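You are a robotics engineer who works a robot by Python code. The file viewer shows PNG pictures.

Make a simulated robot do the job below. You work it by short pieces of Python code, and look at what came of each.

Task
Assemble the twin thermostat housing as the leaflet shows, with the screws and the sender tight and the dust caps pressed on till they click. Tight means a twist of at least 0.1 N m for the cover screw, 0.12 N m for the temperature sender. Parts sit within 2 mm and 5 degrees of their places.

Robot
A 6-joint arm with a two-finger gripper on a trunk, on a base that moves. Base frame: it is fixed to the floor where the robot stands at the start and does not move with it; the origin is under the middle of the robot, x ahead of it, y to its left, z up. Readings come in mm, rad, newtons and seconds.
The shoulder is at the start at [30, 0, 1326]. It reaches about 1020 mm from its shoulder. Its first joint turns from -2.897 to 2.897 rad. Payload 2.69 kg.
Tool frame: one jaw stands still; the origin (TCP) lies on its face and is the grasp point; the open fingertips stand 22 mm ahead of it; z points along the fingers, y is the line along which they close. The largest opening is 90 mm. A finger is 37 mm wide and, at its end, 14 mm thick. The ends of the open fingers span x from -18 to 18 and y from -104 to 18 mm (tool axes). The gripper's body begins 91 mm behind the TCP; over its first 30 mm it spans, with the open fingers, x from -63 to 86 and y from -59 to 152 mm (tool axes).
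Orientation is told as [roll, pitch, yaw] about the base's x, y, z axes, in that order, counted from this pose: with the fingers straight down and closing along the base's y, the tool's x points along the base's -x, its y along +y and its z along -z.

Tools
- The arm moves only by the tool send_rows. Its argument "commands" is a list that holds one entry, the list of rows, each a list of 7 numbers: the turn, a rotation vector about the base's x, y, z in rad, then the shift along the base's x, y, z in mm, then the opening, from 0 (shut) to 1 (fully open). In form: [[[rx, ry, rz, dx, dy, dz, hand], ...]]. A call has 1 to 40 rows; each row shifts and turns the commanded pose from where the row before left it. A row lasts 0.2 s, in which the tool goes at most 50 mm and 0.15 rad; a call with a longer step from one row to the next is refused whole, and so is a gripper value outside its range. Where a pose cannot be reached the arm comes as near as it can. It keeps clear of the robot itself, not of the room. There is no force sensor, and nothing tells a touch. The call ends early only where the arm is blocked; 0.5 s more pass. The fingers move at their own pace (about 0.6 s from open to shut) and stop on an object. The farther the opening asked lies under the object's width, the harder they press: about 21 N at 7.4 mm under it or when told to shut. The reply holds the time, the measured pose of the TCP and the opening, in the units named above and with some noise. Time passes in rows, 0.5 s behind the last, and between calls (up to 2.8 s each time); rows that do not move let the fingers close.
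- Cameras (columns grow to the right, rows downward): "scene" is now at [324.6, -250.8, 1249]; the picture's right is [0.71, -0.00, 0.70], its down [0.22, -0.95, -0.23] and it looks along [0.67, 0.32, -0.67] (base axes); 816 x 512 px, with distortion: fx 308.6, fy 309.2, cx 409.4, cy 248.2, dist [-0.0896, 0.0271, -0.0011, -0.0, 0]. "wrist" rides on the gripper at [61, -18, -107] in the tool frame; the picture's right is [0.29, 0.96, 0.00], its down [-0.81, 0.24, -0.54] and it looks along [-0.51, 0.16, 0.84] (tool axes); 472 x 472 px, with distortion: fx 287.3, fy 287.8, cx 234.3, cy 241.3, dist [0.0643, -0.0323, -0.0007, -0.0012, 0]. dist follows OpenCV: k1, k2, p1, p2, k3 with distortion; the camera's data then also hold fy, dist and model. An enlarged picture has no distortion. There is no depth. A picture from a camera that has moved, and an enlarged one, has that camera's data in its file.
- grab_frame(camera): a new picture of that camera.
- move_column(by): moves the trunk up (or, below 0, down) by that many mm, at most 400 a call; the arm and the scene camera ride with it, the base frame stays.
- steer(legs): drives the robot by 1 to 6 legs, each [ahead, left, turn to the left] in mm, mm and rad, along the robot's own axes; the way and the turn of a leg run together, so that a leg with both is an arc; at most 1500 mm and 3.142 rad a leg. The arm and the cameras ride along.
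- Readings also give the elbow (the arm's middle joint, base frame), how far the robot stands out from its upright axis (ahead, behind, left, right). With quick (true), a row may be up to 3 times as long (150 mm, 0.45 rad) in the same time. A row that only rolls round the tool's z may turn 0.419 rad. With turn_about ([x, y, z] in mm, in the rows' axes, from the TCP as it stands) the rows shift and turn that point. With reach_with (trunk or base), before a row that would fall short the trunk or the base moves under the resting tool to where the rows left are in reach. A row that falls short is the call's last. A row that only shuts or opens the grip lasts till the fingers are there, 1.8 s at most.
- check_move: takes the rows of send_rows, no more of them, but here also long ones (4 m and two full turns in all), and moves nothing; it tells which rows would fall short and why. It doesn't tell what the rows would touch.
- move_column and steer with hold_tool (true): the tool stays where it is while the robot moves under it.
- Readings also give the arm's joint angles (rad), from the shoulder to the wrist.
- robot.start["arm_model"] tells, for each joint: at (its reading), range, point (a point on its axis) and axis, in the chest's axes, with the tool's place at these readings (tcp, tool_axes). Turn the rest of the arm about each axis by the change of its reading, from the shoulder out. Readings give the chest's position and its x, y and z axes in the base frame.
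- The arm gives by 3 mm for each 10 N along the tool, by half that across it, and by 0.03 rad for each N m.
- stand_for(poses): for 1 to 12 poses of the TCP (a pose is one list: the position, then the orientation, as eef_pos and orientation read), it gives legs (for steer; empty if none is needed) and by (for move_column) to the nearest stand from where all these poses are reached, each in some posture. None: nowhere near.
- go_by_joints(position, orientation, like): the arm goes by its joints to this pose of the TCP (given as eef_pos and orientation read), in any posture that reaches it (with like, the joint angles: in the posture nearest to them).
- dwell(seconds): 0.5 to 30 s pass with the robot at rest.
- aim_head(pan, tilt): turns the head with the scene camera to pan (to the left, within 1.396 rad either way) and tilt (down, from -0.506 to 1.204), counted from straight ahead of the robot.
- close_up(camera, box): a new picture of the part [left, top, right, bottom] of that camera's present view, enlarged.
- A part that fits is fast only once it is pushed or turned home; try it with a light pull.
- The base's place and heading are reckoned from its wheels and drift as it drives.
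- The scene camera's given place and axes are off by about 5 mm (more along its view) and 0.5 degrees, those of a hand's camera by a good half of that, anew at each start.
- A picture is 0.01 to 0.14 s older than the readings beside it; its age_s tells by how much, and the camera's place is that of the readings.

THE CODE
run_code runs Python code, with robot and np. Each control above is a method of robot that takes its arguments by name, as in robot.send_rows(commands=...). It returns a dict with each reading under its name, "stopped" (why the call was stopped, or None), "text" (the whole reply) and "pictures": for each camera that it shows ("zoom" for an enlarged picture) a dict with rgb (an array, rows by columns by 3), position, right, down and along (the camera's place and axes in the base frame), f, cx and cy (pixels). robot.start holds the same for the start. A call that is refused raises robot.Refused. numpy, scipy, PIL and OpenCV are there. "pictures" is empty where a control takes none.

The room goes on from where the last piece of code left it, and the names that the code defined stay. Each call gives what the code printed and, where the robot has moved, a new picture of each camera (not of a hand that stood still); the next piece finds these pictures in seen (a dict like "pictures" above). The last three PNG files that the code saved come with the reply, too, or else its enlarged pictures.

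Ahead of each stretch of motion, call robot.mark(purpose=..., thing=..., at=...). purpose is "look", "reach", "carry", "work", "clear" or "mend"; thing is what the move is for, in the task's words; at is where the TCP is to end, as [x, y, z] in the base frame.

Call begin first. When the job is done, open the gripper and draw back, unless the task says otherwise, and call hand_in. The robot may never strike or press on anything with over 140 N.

Request:
begin()

```text
The code runs in /workdir/runs/start0.
time: 0.0
eef_pos: [267.0, -394.2, 1143.6]
orientation: [-0.001, 0.003, 0.0]
width: 89.9
joint angles: [1.03, 0.461, 0.0, 2.091, 0.0, 0.588, -1.03]
elbow: [143.0, -185.1, 1671.1]
trunk travel left (down, up): [-395.0, 145.0]
robot x, y, heading: [-2.8, 1.8, -0.004]
stands out: [354.0, 270.0, 270.0, 501.0]
chest position: [1.6, -3.9, 1326.5]
chest axes: [[1.0, 0.0, -0.0016], [0.0, 1.0, 0.0021], [0.0016, -0.0021, 1.0]]
head pan, tilt: [-0.782, -0.325]
at 0 s; pictures: scene, wrist
```

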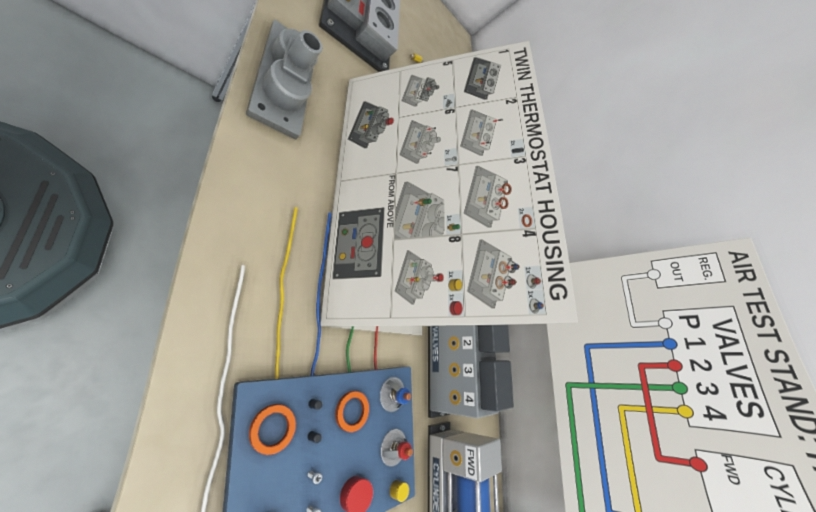

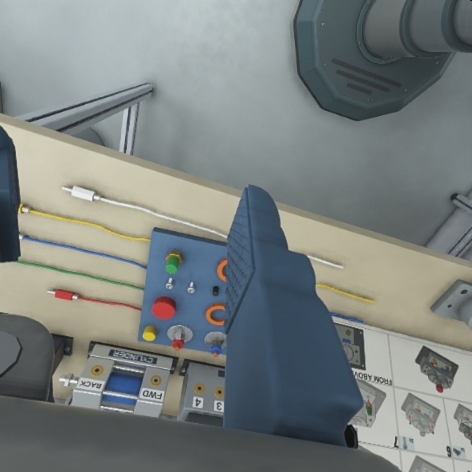

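```python
import numpy as np, cv2
from PIL import Image
print(robot.start.keys())
print(robot.start['text'] if 'text' in robot.start else '')
print(robot.start['arm_model'])
for k,v in robot.start['pictures'].items():
    print(k,{a:b for a,b in v.items() if a!='rgb'})
r=robot.close_up(camera='scene',box=[320,30,590,330])
z=r['pictures']['zoom']; print(z['rgb'].shape,{a:b for a,b in z.items() if a!='rgb'})
Image.fromarray(np.rot90(z['rgb'])).save('leaf.png')
```

```text
dict_keys(['stopped', 'text', 'time', 'eef_pos', 'orientation', 'width', 'joint angles', 'elbow', 'trunk travel left (down, up)', 'robot x, y, heading', 'stands out', 'chest position', 'chest axes', 'head pan, tilt', 'pictures', 'arm_model'])
time: 0.0
eef_pos: [267.0, -394.2, 1143.6]
orientation: [-0.001, 0.003, 0.0]
width: 89.9
joint angles: [1.03, 0.461, 0.0, 2.091, 0.0, 0.588, -1.03]
elbow: [143.0, -185.1, 1671.1]
trunk travel left (down, up): [-395.0, 145.0]
robot x, y, heading: [-2.8, 1.8, -0.004]
stands out: [354.0, 270.0, 270.0, 501.0]
chest position: [1.6, -3.9, 1326.5]
chest axes: [[1.0, 0.0, -0.0016], [0.0, 1.0, 0.0021], [0.0016, -0.0021, 1.0]]
head pan, tilt: [-0.782, -0.325]
{'at': [1.02905, 0.46042, 0.0, 2.0909, -0.00017, 0.58887, -1.02905], 'range': [[-2.86234, 2.86234], [-1.46608, 2.05949], [0.0, 0.0], [0.03491, 2.56563], [-2.86234, 2.86234], [-2.00713, 2.00713], [-3.00197, 3.00197]], 'point': [[28.1, 2.4, -172.4], [27.8, 2.8, 0.7], [55.5, -43.3, 109.9], [138.4, -181.3, 347.1], [189.9, -266.7, 269.8], [263.3, -388.6, 58.7], [263.5, -388.8, -11.3]], 'axis': [[0.0016, -0.0021, -1.0], [0.8568, 0.5156, 0.0003], [0.0, 0.0, 0.0], [0.8568, 0.5156, 0.0003], [0.2883, -0.4787, -0.8293], [0.8568, 0.5157, 0.0002], [0.0023, -0.0033, -1.0]], 'slides': [False, False, False, False, False, False, False],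 'tcp': [263.8, -389.4, -179.3], 'tool_axes': [[-1.0, 0.0, -0.0023], [0.0, 1.0, -0.0033], [0.0023, -0.0033, -1.0]]}
scene {'position': array([ 324.6, -250.8, 1249. ]), 'right': array([ 7.099e-01, -6.000e-04,  7.043e-01]), 'down': array([ 0.2244, -0.9477, -0.227 ]), 'along': array([ 0.6676,  0.3192, -0.6726]), 'f': 308.6, 'cx': 409.4, 'cy': 248.2, 'fy': 309.2, 'dist': array([-0.0896,  0.0271, -0.0011, -0.    ,  0.    ]), 'model': 'radial', 'age_s': 0.029}
wrist {'position': array([ 207.1, -413.9, 1250.8]), 'right': array([-2.877e-01,  9.577e-01, -3.000e-04]), 'down': array([0.8088, 0.2432, 0.5354]), 'along': array([ 0.5128,  0.1539, -0.8445]), 'f': 287.3, 'cx': 234.3, 'cy': 241.3, 'fy': 287.8, 'dist': array([ 0.0643, -0.0323, -0.0007, -0.0012,  0.    ]), 'model': 'radial', 'age_s': 0.022}
(510, 816, 3) {'position': array([ 324.6, -250.8, 1249. ]), 'right': array([ 7.099e-01, -6.000e-04,  7.043e-01]), 'down': array([ 0.2244, -0.9477, -0.227 ]), 'along': array([ 0.6676,  0.3192, -0.6726]), 'f': 498.2, 'cx': 328.4, 'cy': 373.0, 'age_s': 0.029}
at 0 s; pictures: leaf.png
```

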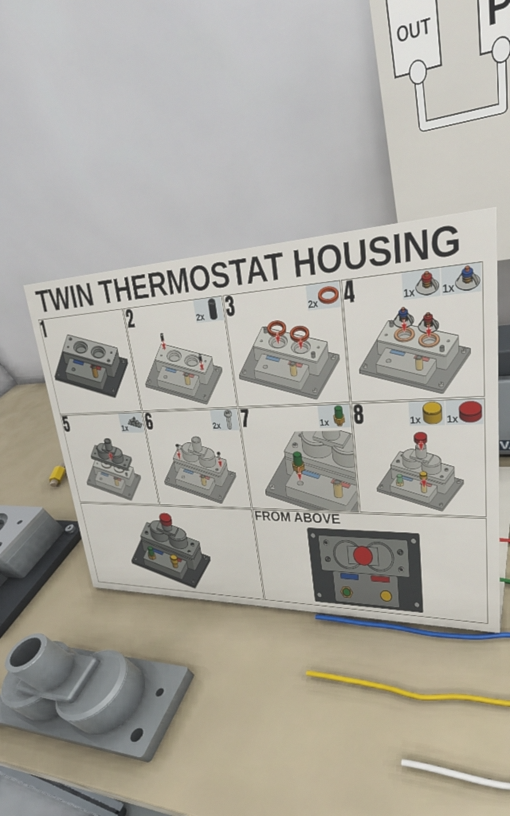

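```python
def zoom(cam,box,name=None,rot=0):
    r=robot.close_up(camera=cam,box=box); z=r['pictures']['zoom']
    if name: Image.fromarray(np.rot90(z['rgb'],rot)).save(name)
    return z
zs=[]
for i,b in enumerate([[450,45,530,115],[450,100,535,170],[455,160,545,240],[460,230,555,320]]):
    zs.append(np.rot90(zoom('scene',b)['rgb']))
print([z.shape for z in zs])
Image.fromarray(np.hstack(zs[:2])).save('a.png');Image.fromarray(np.hstack(zs[2:])).save('b.png')
```

```text
[(816, 510, 3), (816, 510, 3), (816, 510, 3), (816, 510, 3)]
at 0 s; pictures: a.png, b.png
```

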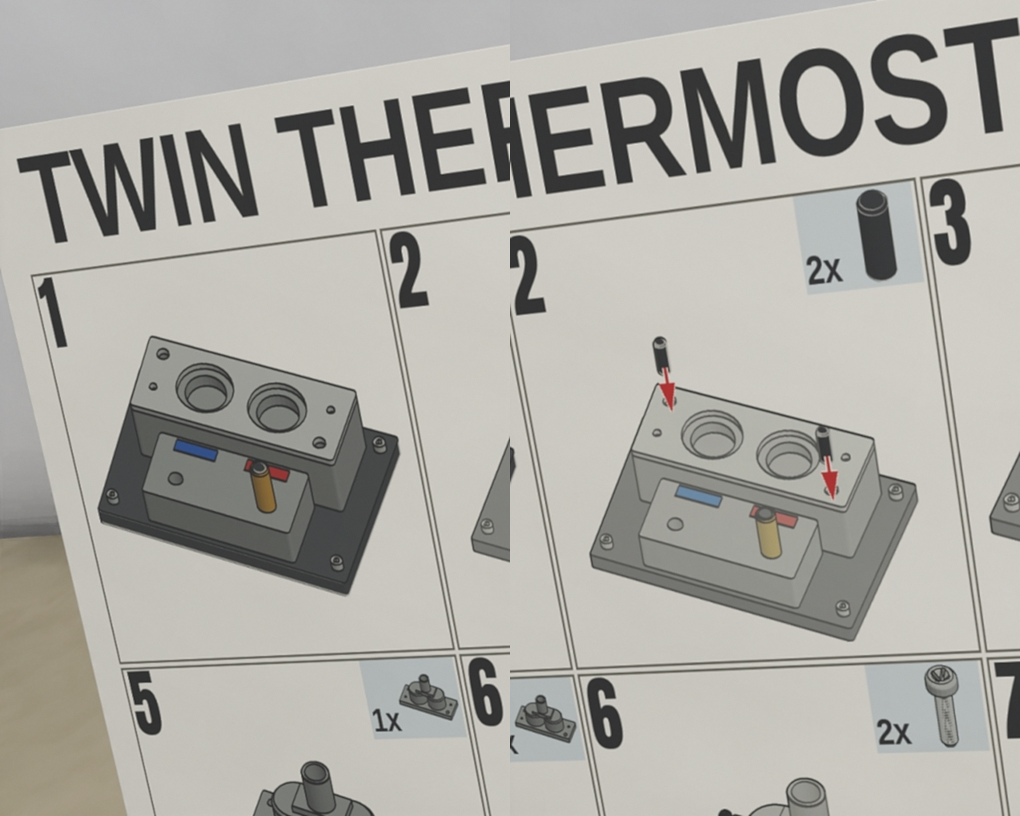

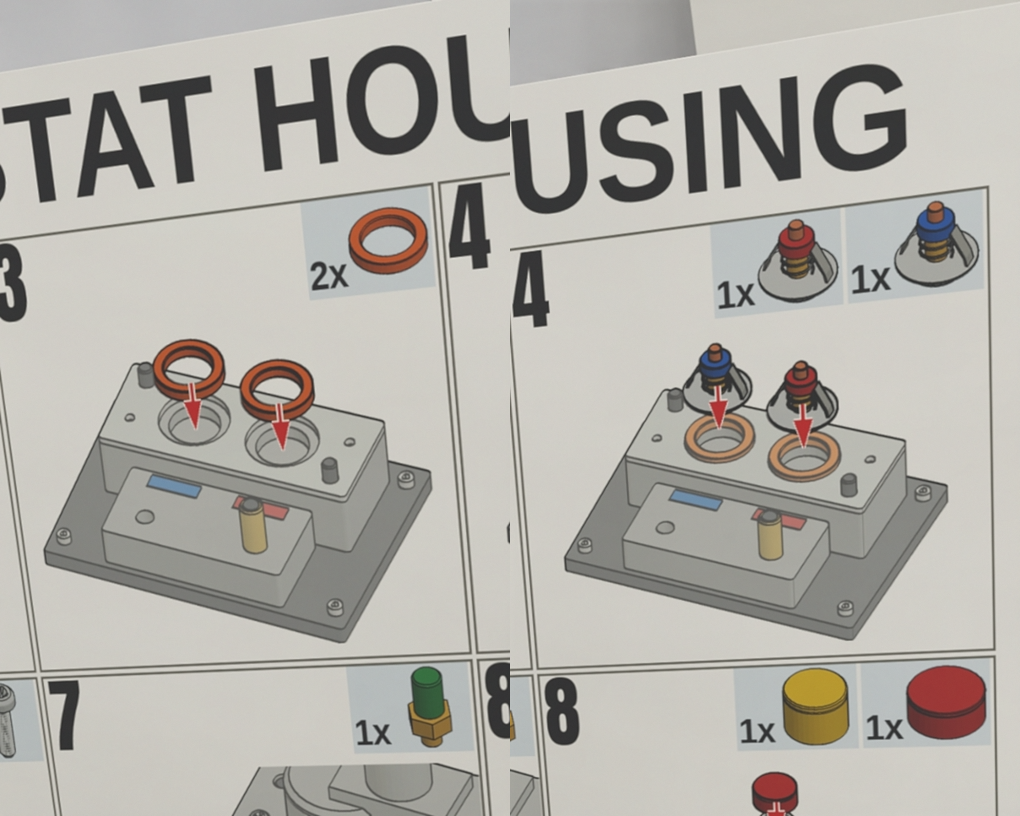

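```python
zs=[]
for i,b in enumerate([[390,55,460,120],[392,110,462,175],[388,170,468,245],[388,240,473,320],[335,90,405,160],[320,195,400,290]]):
    zs.append(np.rot90(zoom('scene',b)['rgb']))
Image.fromarray(np.hstack(zs[:2])).save('a.png');Image.fromarray(np.hstack(zs[2:4])).save('b.png');Image.fromarray(np.hstack(zs[4:])).save('c.png')
```

```text
at 0 s; pictures: a.png, b.png, c.png
```

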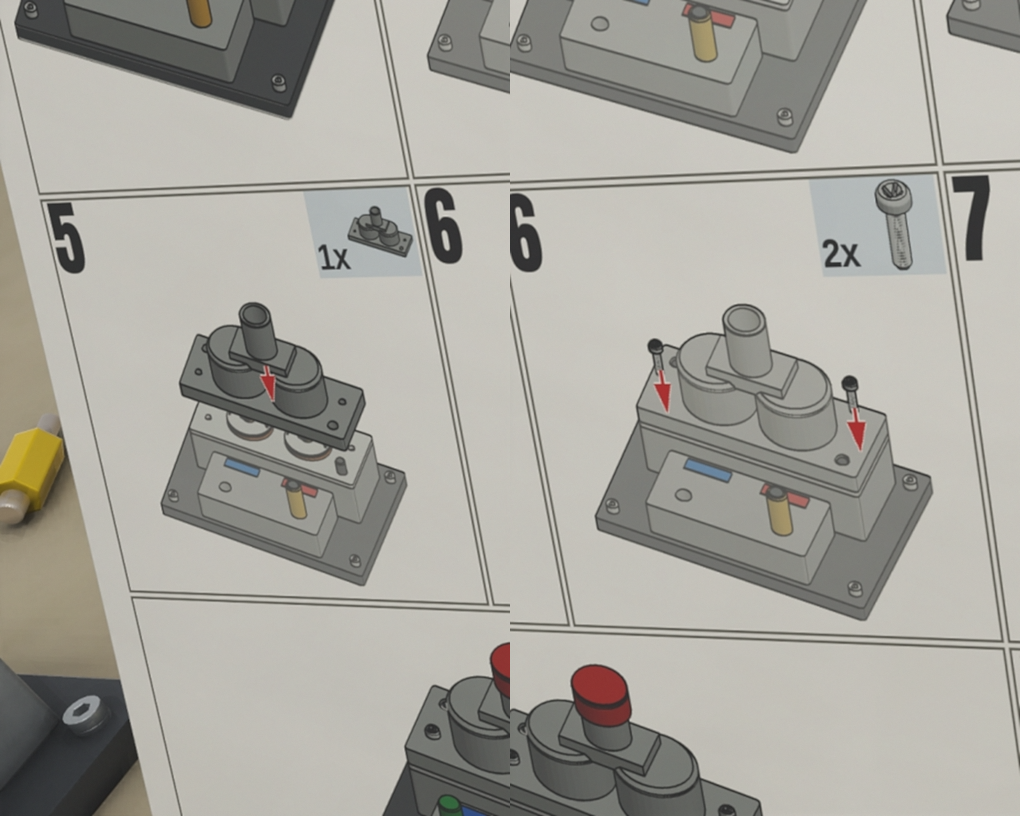

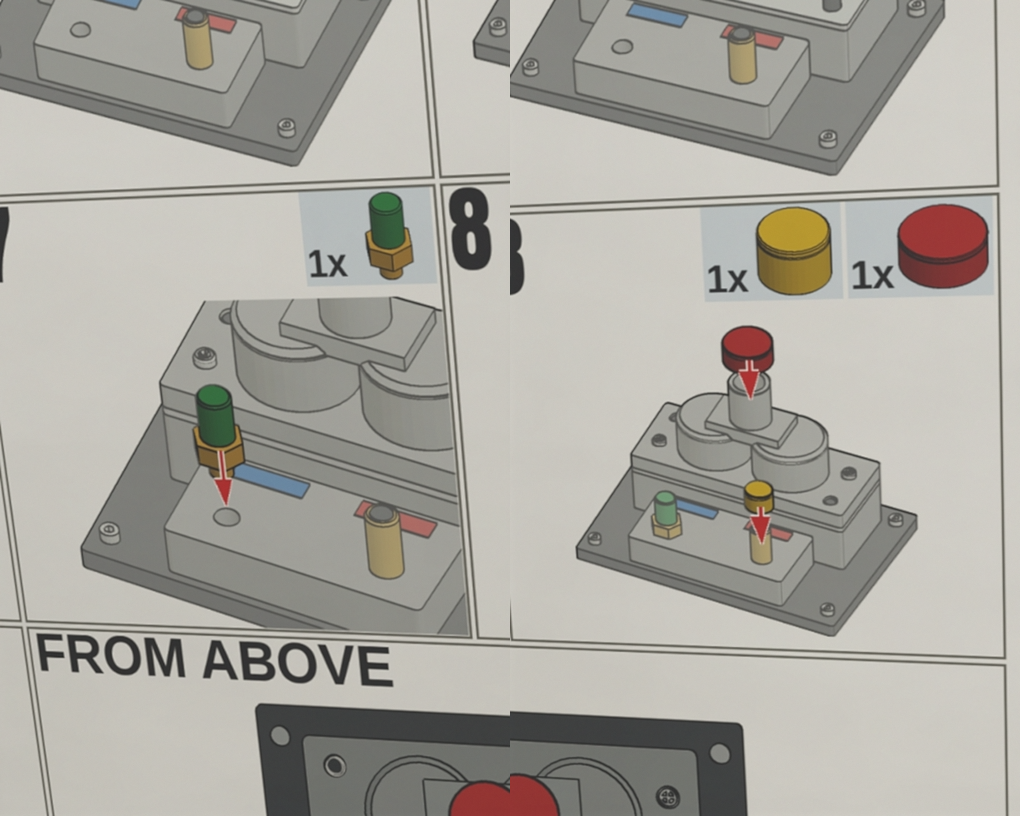

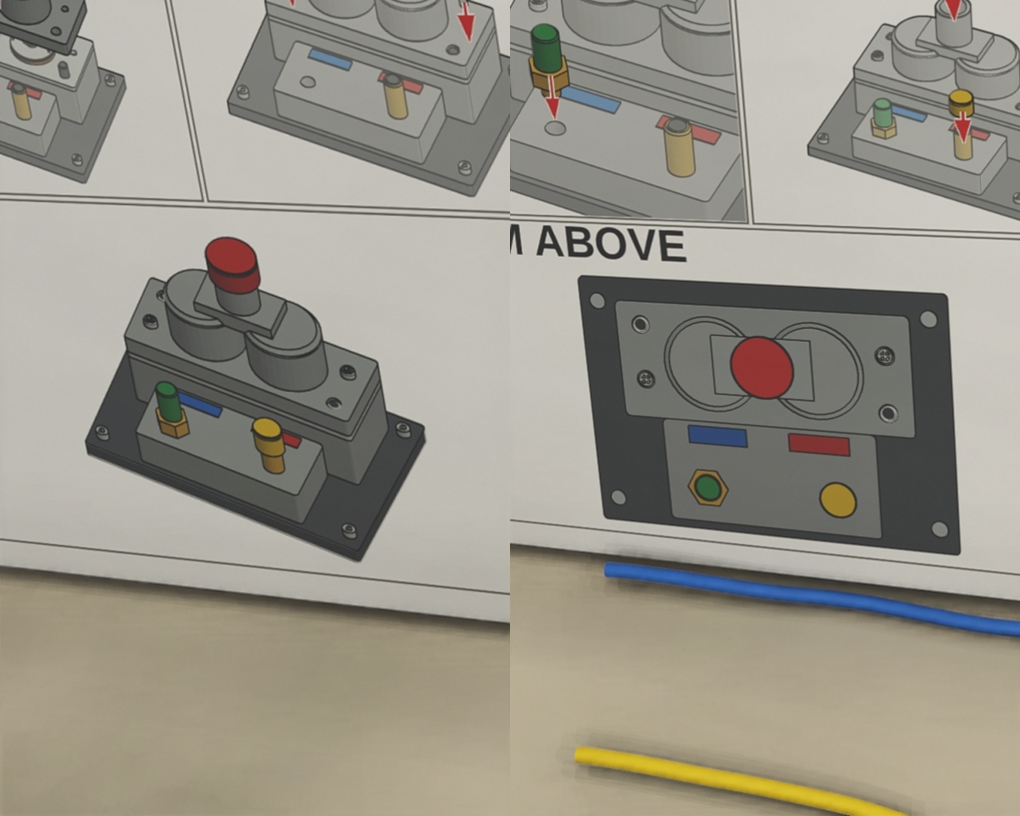

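```python
z1=zoom('scene',[210,350,440,512],'a.png',1)
z2=zoom('scene',[230,0,440,150],'b.png',1)
z3=zoom('wrist',[120,220,270,370],'c.png',0)
```

```text
at 0 s; pictures: a.png, b.png, c.png
```

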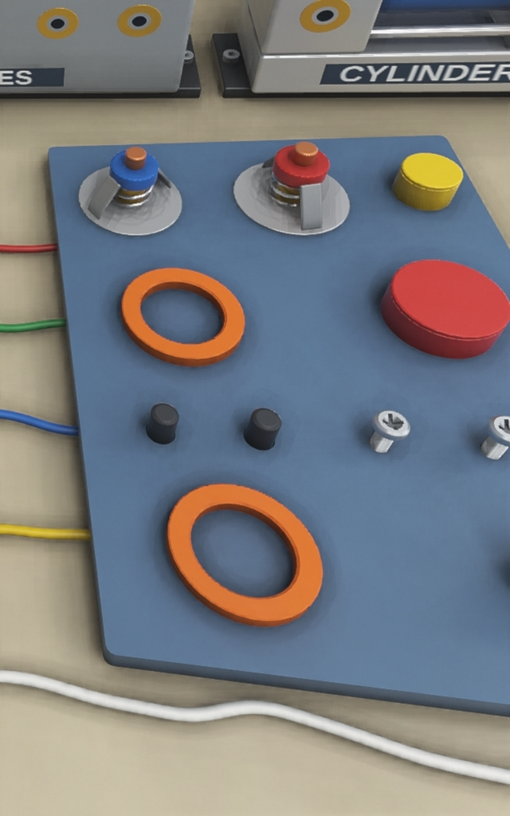

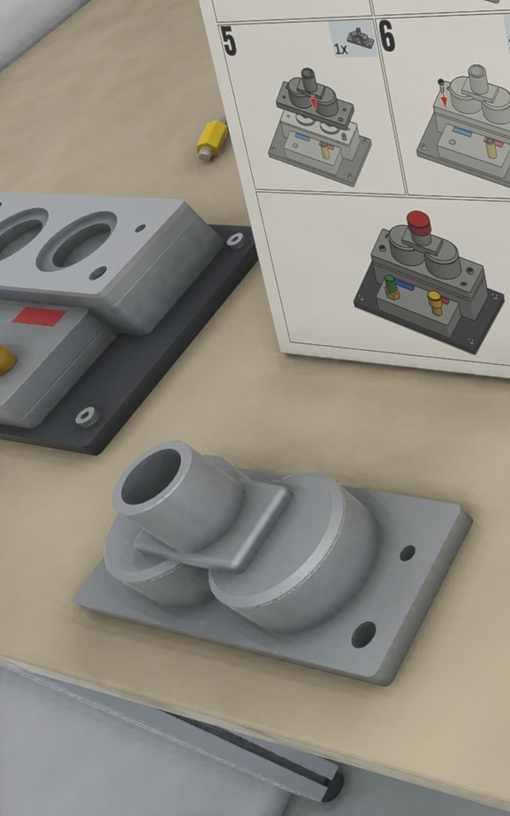

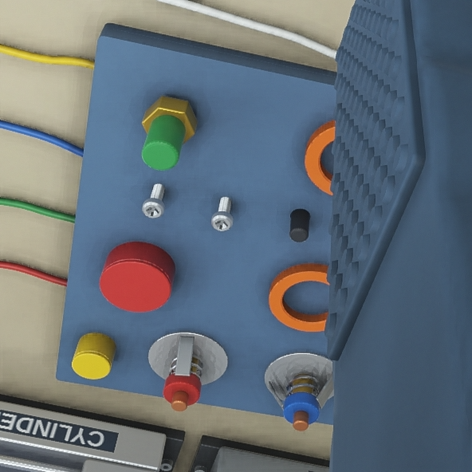

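```python
from scipy.spatial.transform import Rotation as Rot
from scipy.optimize import least_squares
def ray(c,u,v):
    f=c['f'];fy=c.get('fy',f)
    if 'dist' in c:
        K=np.array([[f,0,c['cx']],[0,fy,c['cy']],[0,0,1.]])
        p=cv2.undistortPointsIter(np.array([[[u,v]]],float),K,np.array(c['dist'],float),None,None,(3,100,1e-9))[0,0]
    else: p=[(u-c['cx'])/f,(v-c['cy'])/fy]
    d=p[0]*np.array(c['right'])+p[1]*np.array(c['down'])+np.array(c['along'])
    return np.array(c['position'],float),d/np.linalg.norm(d)
def onz(c,u,v,z):
    o,d=ray(c,u,v); return o+d*(z-o[2])/d[2]
def proj(c,P):
    P=np.atleast_2d(P)-np.array(c['position'])
    x=P@c['right'];y=P@c['down'];z=P@c['along'];x=x/z;y=y/z
    if 'dist' in c:
        k1,k2,p1,p2,k3=c['dist'];r2=x*x+y*y;g=1+k1*r2+k2*r2*r2+k3*r2**3
        x,y=x*g+2*p1*x*y+p2*(r2+2*x*x),y*g+p1*(r2+2*y*y)+2*p2*x*y
    return np.c_[c['f']*x+c['cx'],c.get('fy',c['f'])*y+c['cy']]
def tri(obs):
    A=np.zeros((3,3));b=np.zeros(3);rs=[]
    for c,u,v in obs:
        o,d=ray(c,u,v);M=np.eye(3)-np.outer(d,d);A+=M;b+=M@o;rs.append((o,M))
    p=np.linalg.solve(A,b)
    return p,[round(float(np.linalg.norm(M@(p-o))),2) for o,M in rs]
np.set_printoptions(precision=2,suppress=True,linewidth=160)
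def unrot(z,x,y): # coords in rot90(1) picture -> original
    return z['rgb'].shape[1]-1-y,x
for n,a,b in [('redcap',(446,297),(135,279)),('yel',(430,170),(92,359)),('redtop',(305,149),(179,403)),('bluetop',(134,154),(301,423)),('dowel',(264,417),(300,232)),('screw',(392,422),(223,220))]:
    print(n,tri([(z1,*unrot(z1,*a)),(z3,*b)]))
S0=robot.start['pictures']['scene'];W0=robot.start['pictures']['wrist']
```

```text
redcap (array([ 592.18, -426.53,  891.43]), [0.53, 0.53])
yel (array([ 664.66, -440.34,  891.79]), [1.15, 1.15])
redtop (array([ 659.76, -385.42,  912.41]), [0.11, 0.11])
bluetop (array([ 659.68, -313.  ,  909.81]), [0.67, 0.67])
dowel (array([ 528.15, -348.97,  895.02]), [0.73, 0.73])
screw (array([ 527.39, -389.65,  900.03]), [0.39, 0.39])
at 0 s; pictures: none, as the robot has not moved
```

```python
for n,uv,z in [('housing',(375,15),910),('cover',(285,80),890),('leaf bl',(325,320),870),('leaf br',(347,80),870),('edge',(220,100),870),('edge',(113,511),870)]:
    print(n,onz(S0,*uv,z))
robot.mark(purpose='look',thing='thermostat housing',at=[267,-394,1144])
r=robot.aim_head(pan=-0.6,tilt=-0.5)
print(r['text']);print({a:b for a,b in r['pictures'].get('scene',{}).items() if a!='rgb'})
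```

```text
housing [564.75 377.07 910.  ]
cover [429.02 114.48 890.  ]
leaf bl [ 540.2  -211.08  870.  ]
leaf br [540.7  214.03 870.  ]
edge [361.3   47.03 870.  ]
edge [ 356.97 -380.64  870.  ]
time: 1.1
eef_pos: [267.2, -394.3, 1143.2]
orientation: [0.001, 0.003, 0.0]
width: 89.9
joint angles: [1.028, 0.463, 0.0, 2.089, 0.0, 0.59, -1.028]
elbow: [142.0, -183.8, 1671.5]
trunk travel left (down, up): [-395.0, 145.0]
robot x, y, heading: [-2.8, 1.8, -0.004]
stands out: [345.0, 270.0, 270.0, 502.0]
chest position: [1.6, -3.8, 1326.5]
chest axes: [[1.0, 0.0, -0.0016], [0.0, 1.0, 0.0021], [0.0016, -0.0021, 1.0]]
head pan, tilt: [-0.6, -0.497]
{}
at 1 s; pictures: scene, wrist
```

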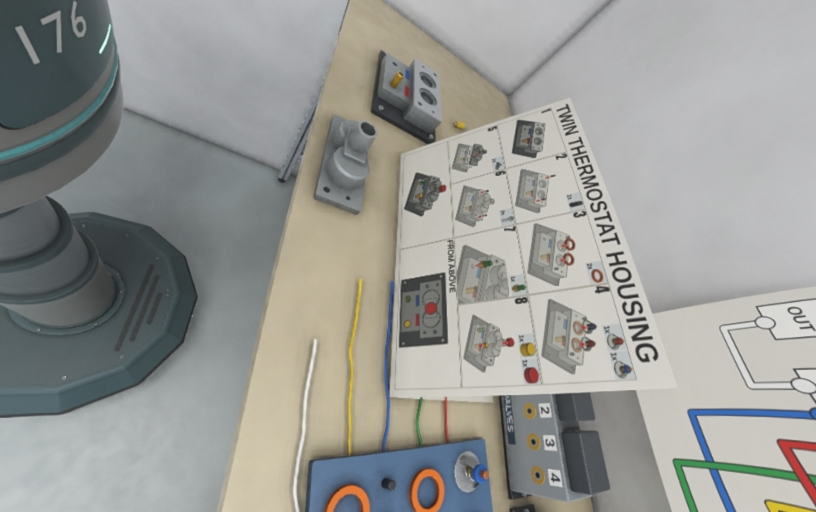

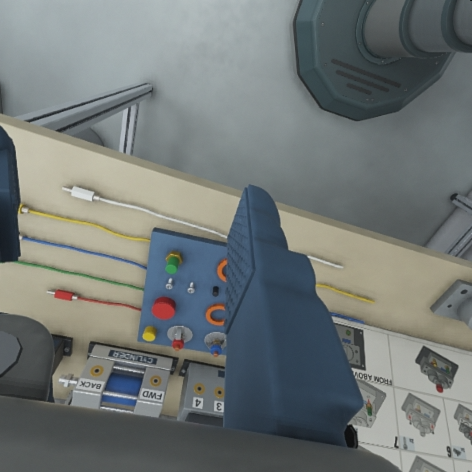

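```python
S1=seen['scene'];print({a:b for a,b in S1.items() if a!='rgb'})
za=zoom('scene',[350,40,486,150],'a.png',1)
zb=zoom('scene',[420,80,500,160],'b.png',1)
zc=zoom('scene',[290,105,400,225],'c.png',1)
```

```text
{'position': array([ 307.7, -237.9, 1248.1]), 'right': array([ 0.83, -0.  ,  0.56]), 'down': array([ 0.27, -0.88, -0.4 ]), 'along': array([ 0.5 ,  0.48, -0.72]), 'f': 308.6, 'cx': 409.4, 'cy': 248.2, 'fy': 309.2, 'dist': array([-0.09,  0.03, -0.  , -0.  ,  0.  ]), 'model': 'radial', 'age_s': 0.045}
at 1 s; pictures: a.png, b.png, c.png
```

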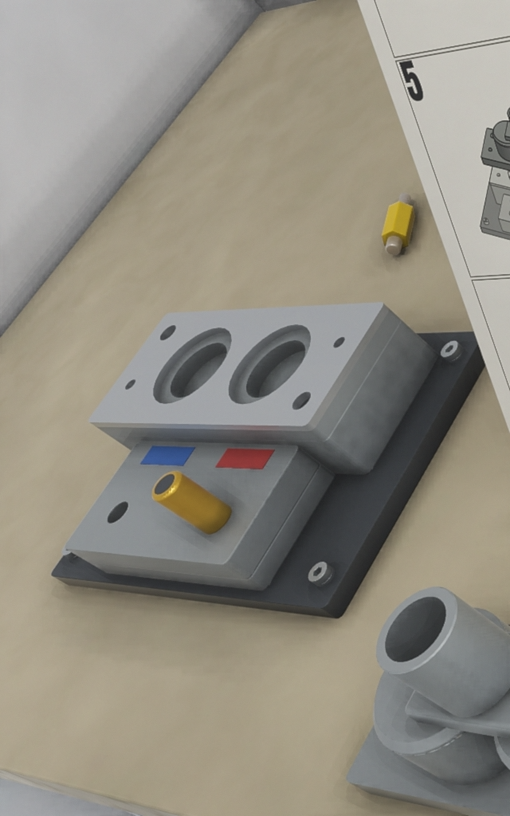

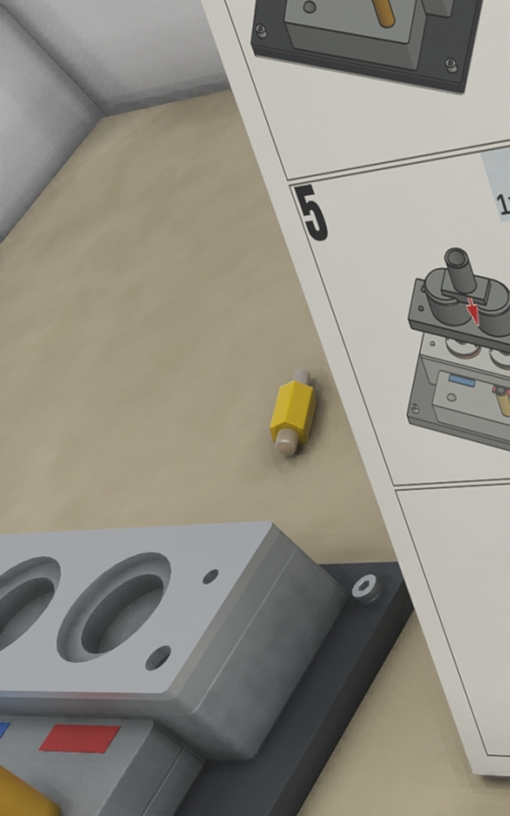

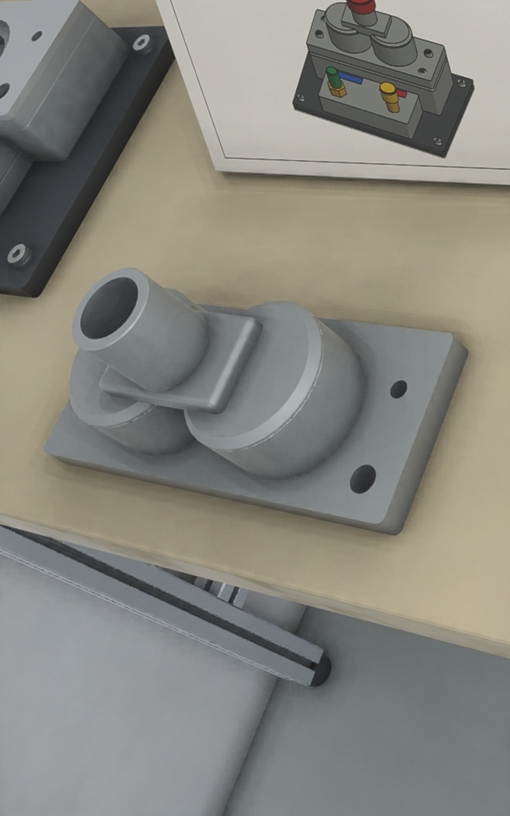

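```python
robot.mark(purpose='look',thing='parts tray',at=[267,-394,1144])
r=robot.aim_head(pan=-0.6,tilt=0.35)
```

```text
at 3 s; pictures: scene, wrist
```

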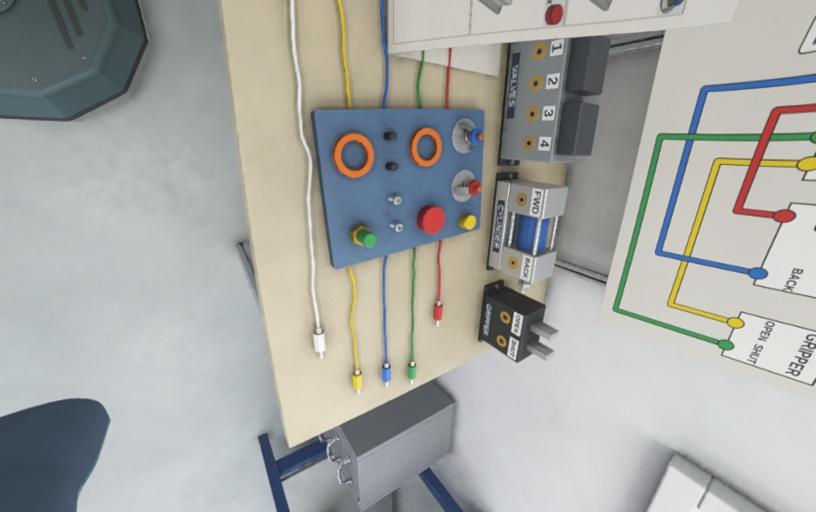

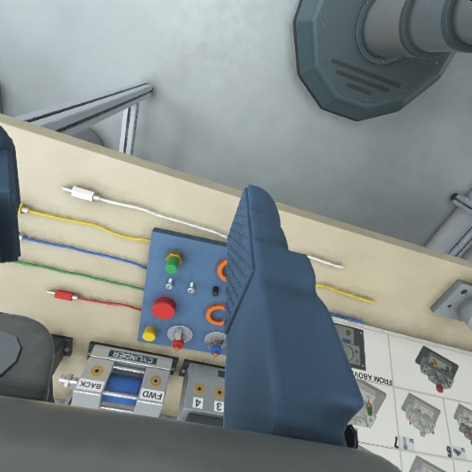

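```python
S2=seen['scene']
zt=zoom('scene',[300,95,500,275],'a.png',1)
zp=zoom('scene',[300,290,450,400],'b.png',1)
for uv in [(287,443),(302,376),(272,420),(315,420)]:
    print(onz(zb,*unrot(zb,*uv),880))
```

```text
[698.8  403.69 880.  ]
[738.61 421.75 880.  ]
[713.55 423.09 880.  ]
[710.58 394.89 880.  ]
at 3 s; pictures: a.png, b.png
```

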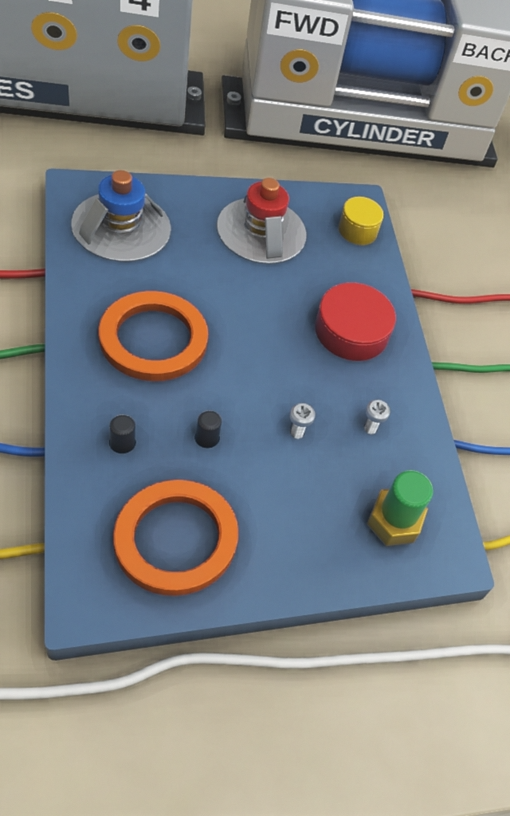

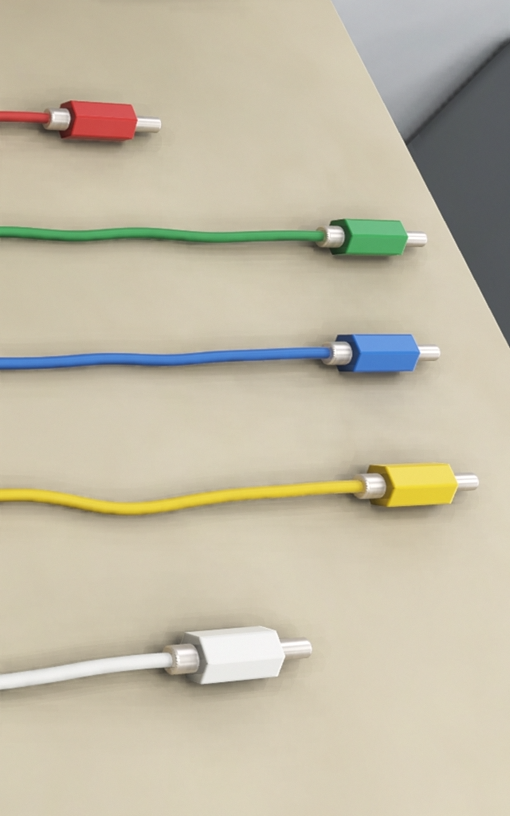

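```python
robot.mark(purpose='look',thing='gripper fingers',at=[267,-394,1144])
r=robot.aim_head(pan=-0.1,tilt=0.75)
```

```text
at 4 s; pictures: scene, wrist
```

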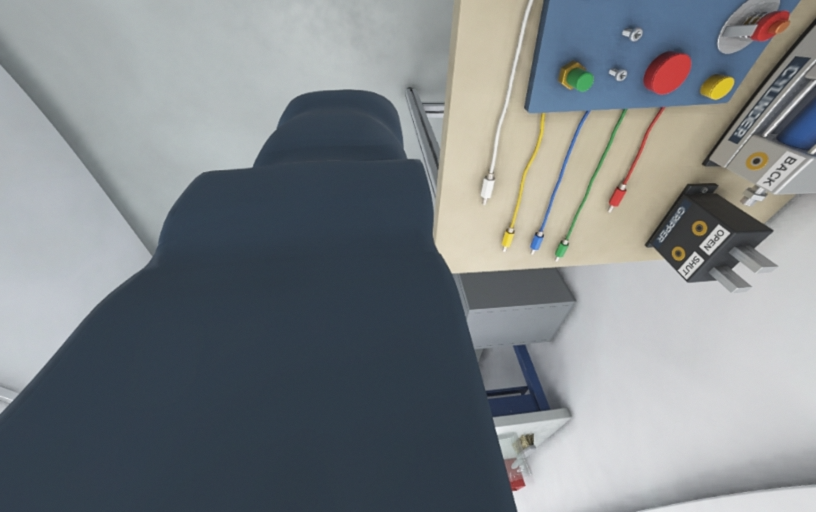

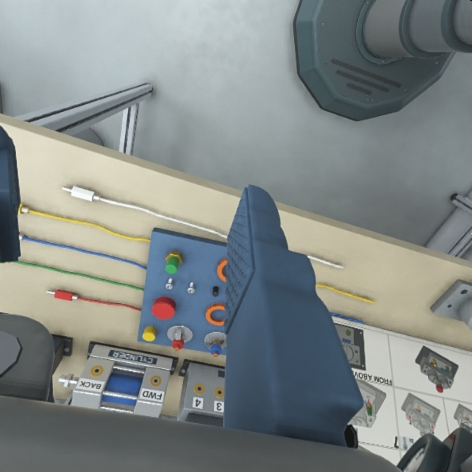

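```python
S3=seen['scene'];W3=seen['wrist']
R0=np.diag([-1.,1,-1])
def Rof(o): return Rot.from_euler('xyz',o).as_matrix()@R0
def oof(R): return Rot.from_matrix(R@R0.T).as_euler('xyz')
zf=zoom('wrist',[190,170,370,350],'a.png')
zg=zoom('wrist',[0,110,160,270],'b.png')
r=robot.grab_frame(camera='wrist');print(r.keys());print(r['text'])
Rt=Rof(robot.start['orientation']);pt=np.array(robot.start['eef_pos'])
np.set_printoptions(precision=4)
print(Rt.T@(W0['position']-pt),Rt.T@W0['right'],Rt.T@W0['down'],Rt.T@W0['along'])
np.set_printoptions(precision=2)
```

```text
dict_keys(['stopped', 'text', 'taken', 'pictures'])
taken
[  60.2213  -19.807  -107.0001] [0.2877 0.9577 0.0002] [-0.8072  0.2427 -0.5381] [-0.5153  0.1547  0.8428]
at 4 s; pictures: a.png, b.png
```

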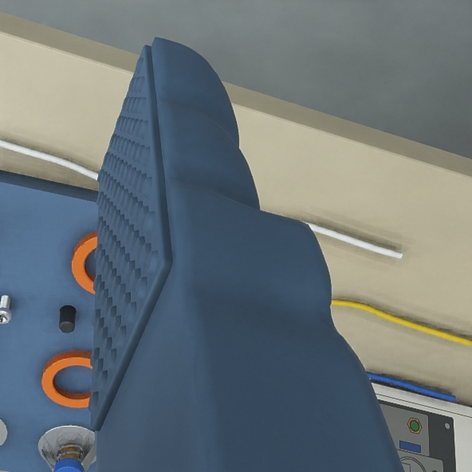

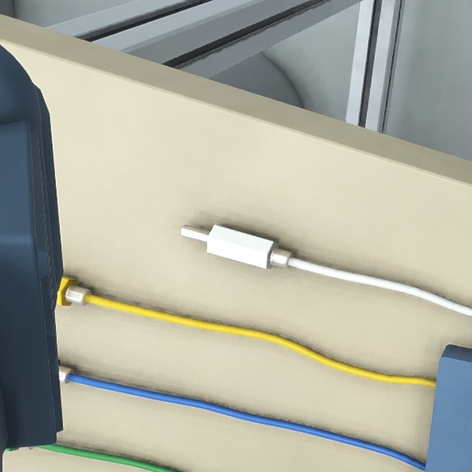

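```python
def totool(c,R,p):
    d=dict(c);d['position']=R.T@(np.array(c['position'])-p)
    for k in('right','down','along'): d[k]=R.T@np.array(c[k])
    return d
def onplane(c,u,v,n,d0):
    o,d=ray(c,u,v);n=np.array(n,float);return o+d*(d0-o@n)/(d@n)
zft=totool(zf,Rt,pt)
for uv in [(146,45),(166,262),(91,425),(100,160),(122,100),(155,38)]:
    print(uv,onplane(zft,*uv,[0,1,0],0))
s3t=totool(S3,Rt,pt)
print(s3t['position'])
for uv in [(290,100),(305,93),(375,92),(395,103),(253,166),(406,158),(200,173),(421,160),(150,262),(437,250)]:
    print(uv,onplane(s3t,*uv,[0,1,0],10),onplane(s3t,*uv,[0,1,0],0))
```

```text
(146, 45) [11.77  0.   22.27]
(166, 262) [ 12.01   0.   -40.9 ]
(91, 425) [-18.63   0.   -38.46]
(100, 160) [-18.71   0.    31.15]
(122, 100) [-2.89  0.   28.66]
(155, 38) [15.97  0.   15.39]
[ -9.27  44.22 -77.27]
(290, 100) [21.94 10.   42.21] [31.06  0.   77.12]
(305, 93) [17.77 10.   50.06] [25.67  0.   87.26]
(375, 92) [-8.89 10.   47.05] [-8.78  0.   83.38]
(395, 103) [-15.54  10.    33.07] [-17.38   0.    65.31]
(253, 166) [21.12 10.   -8.1 ] [30.    0.   12.11]
(406, 158) [-15.44  10.    -8.62] [-17.25   0.    11.44]
(200, 173) [33.22 10.   -9.75] [45.64  0.    9.99]
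(421, 160) [-18.91  10.   -10.02] [-21.72  -0.     9.63]
(150, 262) [ 29.69  10.   -39.52] [ 41.07   0.   -28.48]
(437, 250) [-17.43  10.   -41.35] [-19.82   0.   -30.86]
at 4 s; pictures: none, as the robot has not moved
```

```python
print('leaf tl',onplane(S0,530,42,[0,1,0],214),'tr',onplane(S0,578,323,[0,1,0],-211))
print('tl S1',onplane(S1,569,98,[0,1,0],214),'tr',onplane(S1,677,388,[0,1,0],-211))
print('tri tr',tri([(S0,578,323),(S1,677,388),(S2,735,19)]))
pts={'d1':((122,423),895),'d2':((209,419),895),'s1':((302,413),900),'s2':((378,409),900),'ringA':((176,533),886),'ringB':((153,332),886),'sender':((412,486),920),'red':((356,312),891),'yel':((362,211),892),'tb':((122,177),911),'tr':((270,185),911)}
for k,(uv,z) in pts.items(): print(k,onz(zt,*unrot(zt,*uv),z))
for k,uv in {'c1':(45,170),'c2':(381,186),'c3':(493,587),'c4':(47,648)}.items(): print(k,onz(zt,*unrot(zt,*uv),880))
for k,uv in {'dowL':(168,332),'dowR':(301,400),'scrL':(130,384),'scrR':(339,342),'boreL':(192,365),'boreR':(270,364),'c1':(165,312),'c2':(383,303),'c3':(308,427),'c4':(92,423)}.items(): print(k,onz(za,*unrot(za,*uv),925))
cur=np.array([267.2,-394.3,1143.2])
for tgt in [(524,-308,910),(650,-385,925),(652,-440,905),(460,-430,920)]:
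    d=np.array(tgt)-cur
    r=robot.check_move(commands=[[[0,0,0,150,0,-100,1],[0,0,1.5708,d[0]-150,d[1],d[2]+100+60,1],[0,0,0,0,0,-60,1]]]);print(tgt,r['text'])
```

```text
leaf tl [ 704.66  214.   1141.94] tr [ 870.54 -211.   1087.54]
tl S1 [ 701.94  214.   1139.79] tr [1037.35 -211.   1042.38]
tri tr (array([ 671.2 , -225.27, 1147.02]), [0.58, 1.55, 1.92])
d1 [ 526.43 -311.6   895.  ]
d2 [ 527.73 -347.81  895.  ]
s1 [ 527.04 -388.43  900.  ]
s2 [ 528.65 -424.58  900.  ]
ringA [ 478.03 -332.65  886.  ]
ringB [ 582.54 -325.36  886.  ]
sender [ 477.5 -426.3  920. ]
red [ 594.05 -425.57  891.  ]
yel [ 667.11 -439.7   892.  ]
tb [ 659.76 -311.49  911.  ]
tr [ 662.12 -384.7   911.  ]
c1 [ 693.83 -273.    880.  ]
c2 [ 702.05 -459.64  880.  ]
c3 [ 444.88 -469.88  880.  ]
c4 [ 437.11 -285.22  880.  ]
dowL [603.44 470.34 925.  ]
dowR [555.08 322.81 925.  ]
scrL [568.68 471.44 925.  ]
scrR [589.39 321.49 925.  ]
boreL [579.57 427.92 925.  ]
boreR [577.77 363.8  925.  ]
c1 [618.32 486.77 925.  ]
c2 [612.56 306.67 925.  ]
c3 [539.53 305.83 925.  ]
c4 [543.74 480.85 925.  ]
(524, -308, 910) every row is in reach
(650, -385, 925) every row is in reach
(652, -440, 905) every row is in reach
(460, -430, 920) every row is in reach
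at 4 s; pictures: scene, wrist
```

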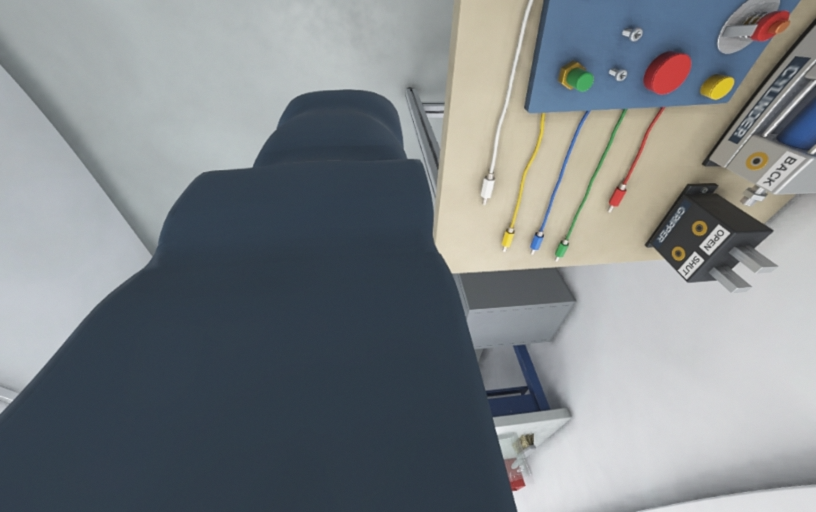

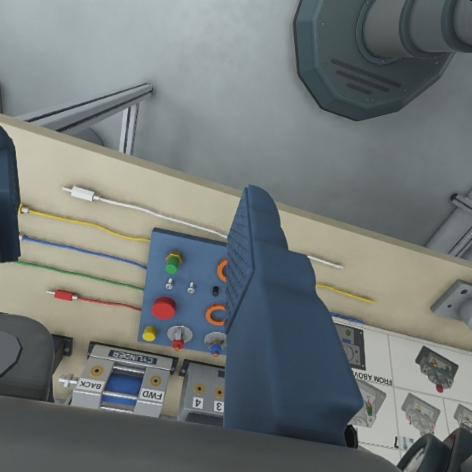

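```python
from scipy.interpolate import CubicSpline, PchipInterpolator
import pickle
LOG={}
for i in range(4):
    c=robot.grab_frame(camera='wrist')['pictures']['wrist']
    print(c['position'],np.round(c['along'],4).tolist(),np.round(c['right'],4).tolist())
LOG['S3_a']=zoom('scene',[550,0,686,110]);LOG['S3_b']=zoom('scene',[660,0,800,110])
LOG['W3_a']=zoom('wrist',[135,235,215,315]);LOG['W3_b']=zoom('wrist',[135,285,235,365]);LOG['W3_c']=zoom('wrist',[165,250,245,330])
robot.mark(purpose='look',thing='parts tray',at=[267,-394,1144])
r=robot.aim_head(pan=-0.6,tilt=0.1)
print(r['text'])
```

```text
[ 207.4 -414.2 1250.5] [0.512, 0.1548, -0.8449] [-0.2878, 0.9577, 0.001]
[ 207.4 -414.2 1250.5] [0.512, 0.1548, -0.8449] [-0.2878, 0.9577, 0.001]
[ 207.4 -414.2 1250.5] [0.512, 0.1548, -0.8449] [-0.2878, 0.9577, 0.001]
[ 207.4 -414.2 1250.5] [0.512, 0.1548, -0.8449] [-0.2878, 0.9577, 0.001]
time: 5.5
eef_pos: [267.2, -394.3, 1143.2]
orientation: [0.001, 0.003, 0.0]
width: 89.9
joint angles: [1.028, 0.463, 0.0, 2.089, 0.0, 0.59, -1.028]
elbow: [142.0, -183.8, 1671.5]
trunk travel left (down, up): [-395.0, 145.0]
robot x, y, heading: [-2.8, 1.8, -0.004]
stands out: [352.0, 270.0, 270.0, 502.0]
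chest position: [1.6, -3.8, 1326.5]
chest axes: [[1.0, 0.0, -0.0016], [0.0, 1.0, 0.0021], [0.0016, -0.0021, 1.0]]
head pan, tilt: [-0.599, 0.099]
at 5 s; pictures: scene, wrist, 041_zoom.png, 042_zoom.png, 043_zoom.png
```

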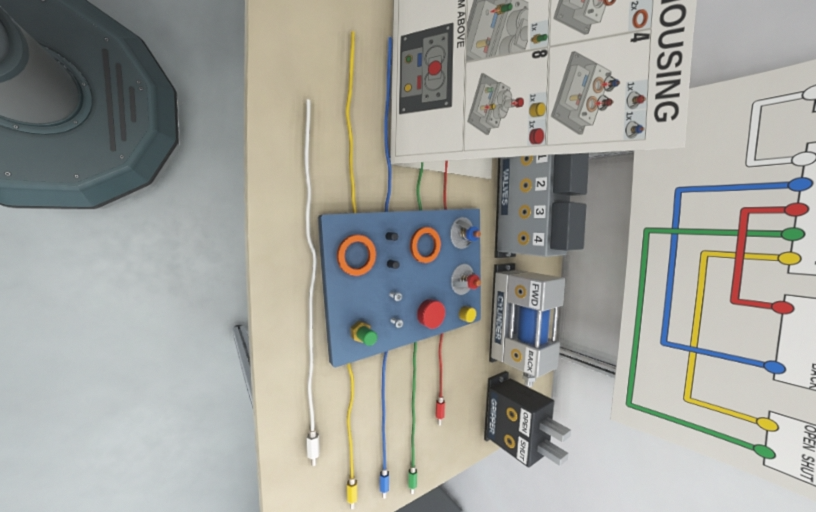

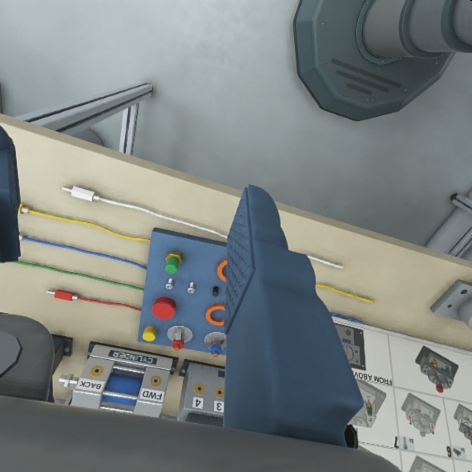

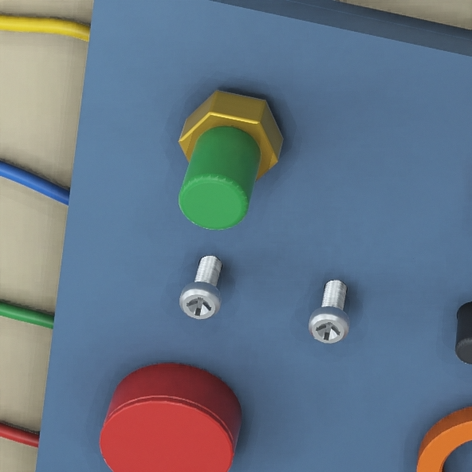

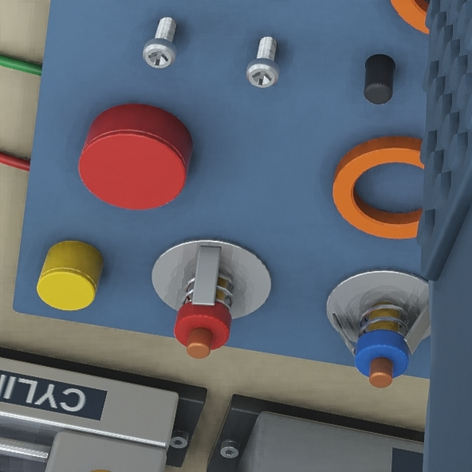

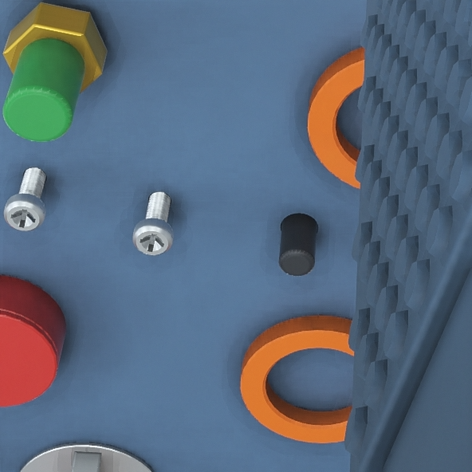

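```python
S4=seen['scene']
LOG['S4_a']=zoom('scene',[320,210,456,295],'a.png',1)
LOG['S4_b']=zoom('scene',[330,275,466,360],'b.png',1)
LOG['S4_c']=zoom('scene',[400,205,536,290])
LOG['S4_d']=zoom('scene',[400,255,536,340])
Image.fromarray(np.hstack([np.rot90(LOG['S4_c']['rgb']),np.rot90(LOG['S4_d']['rgb'])])).save('c.png')
print(LOG['S4_a']['f'])
```

```text
1836.2
at 5 s; pictures: a.png, b.png, c.png
```

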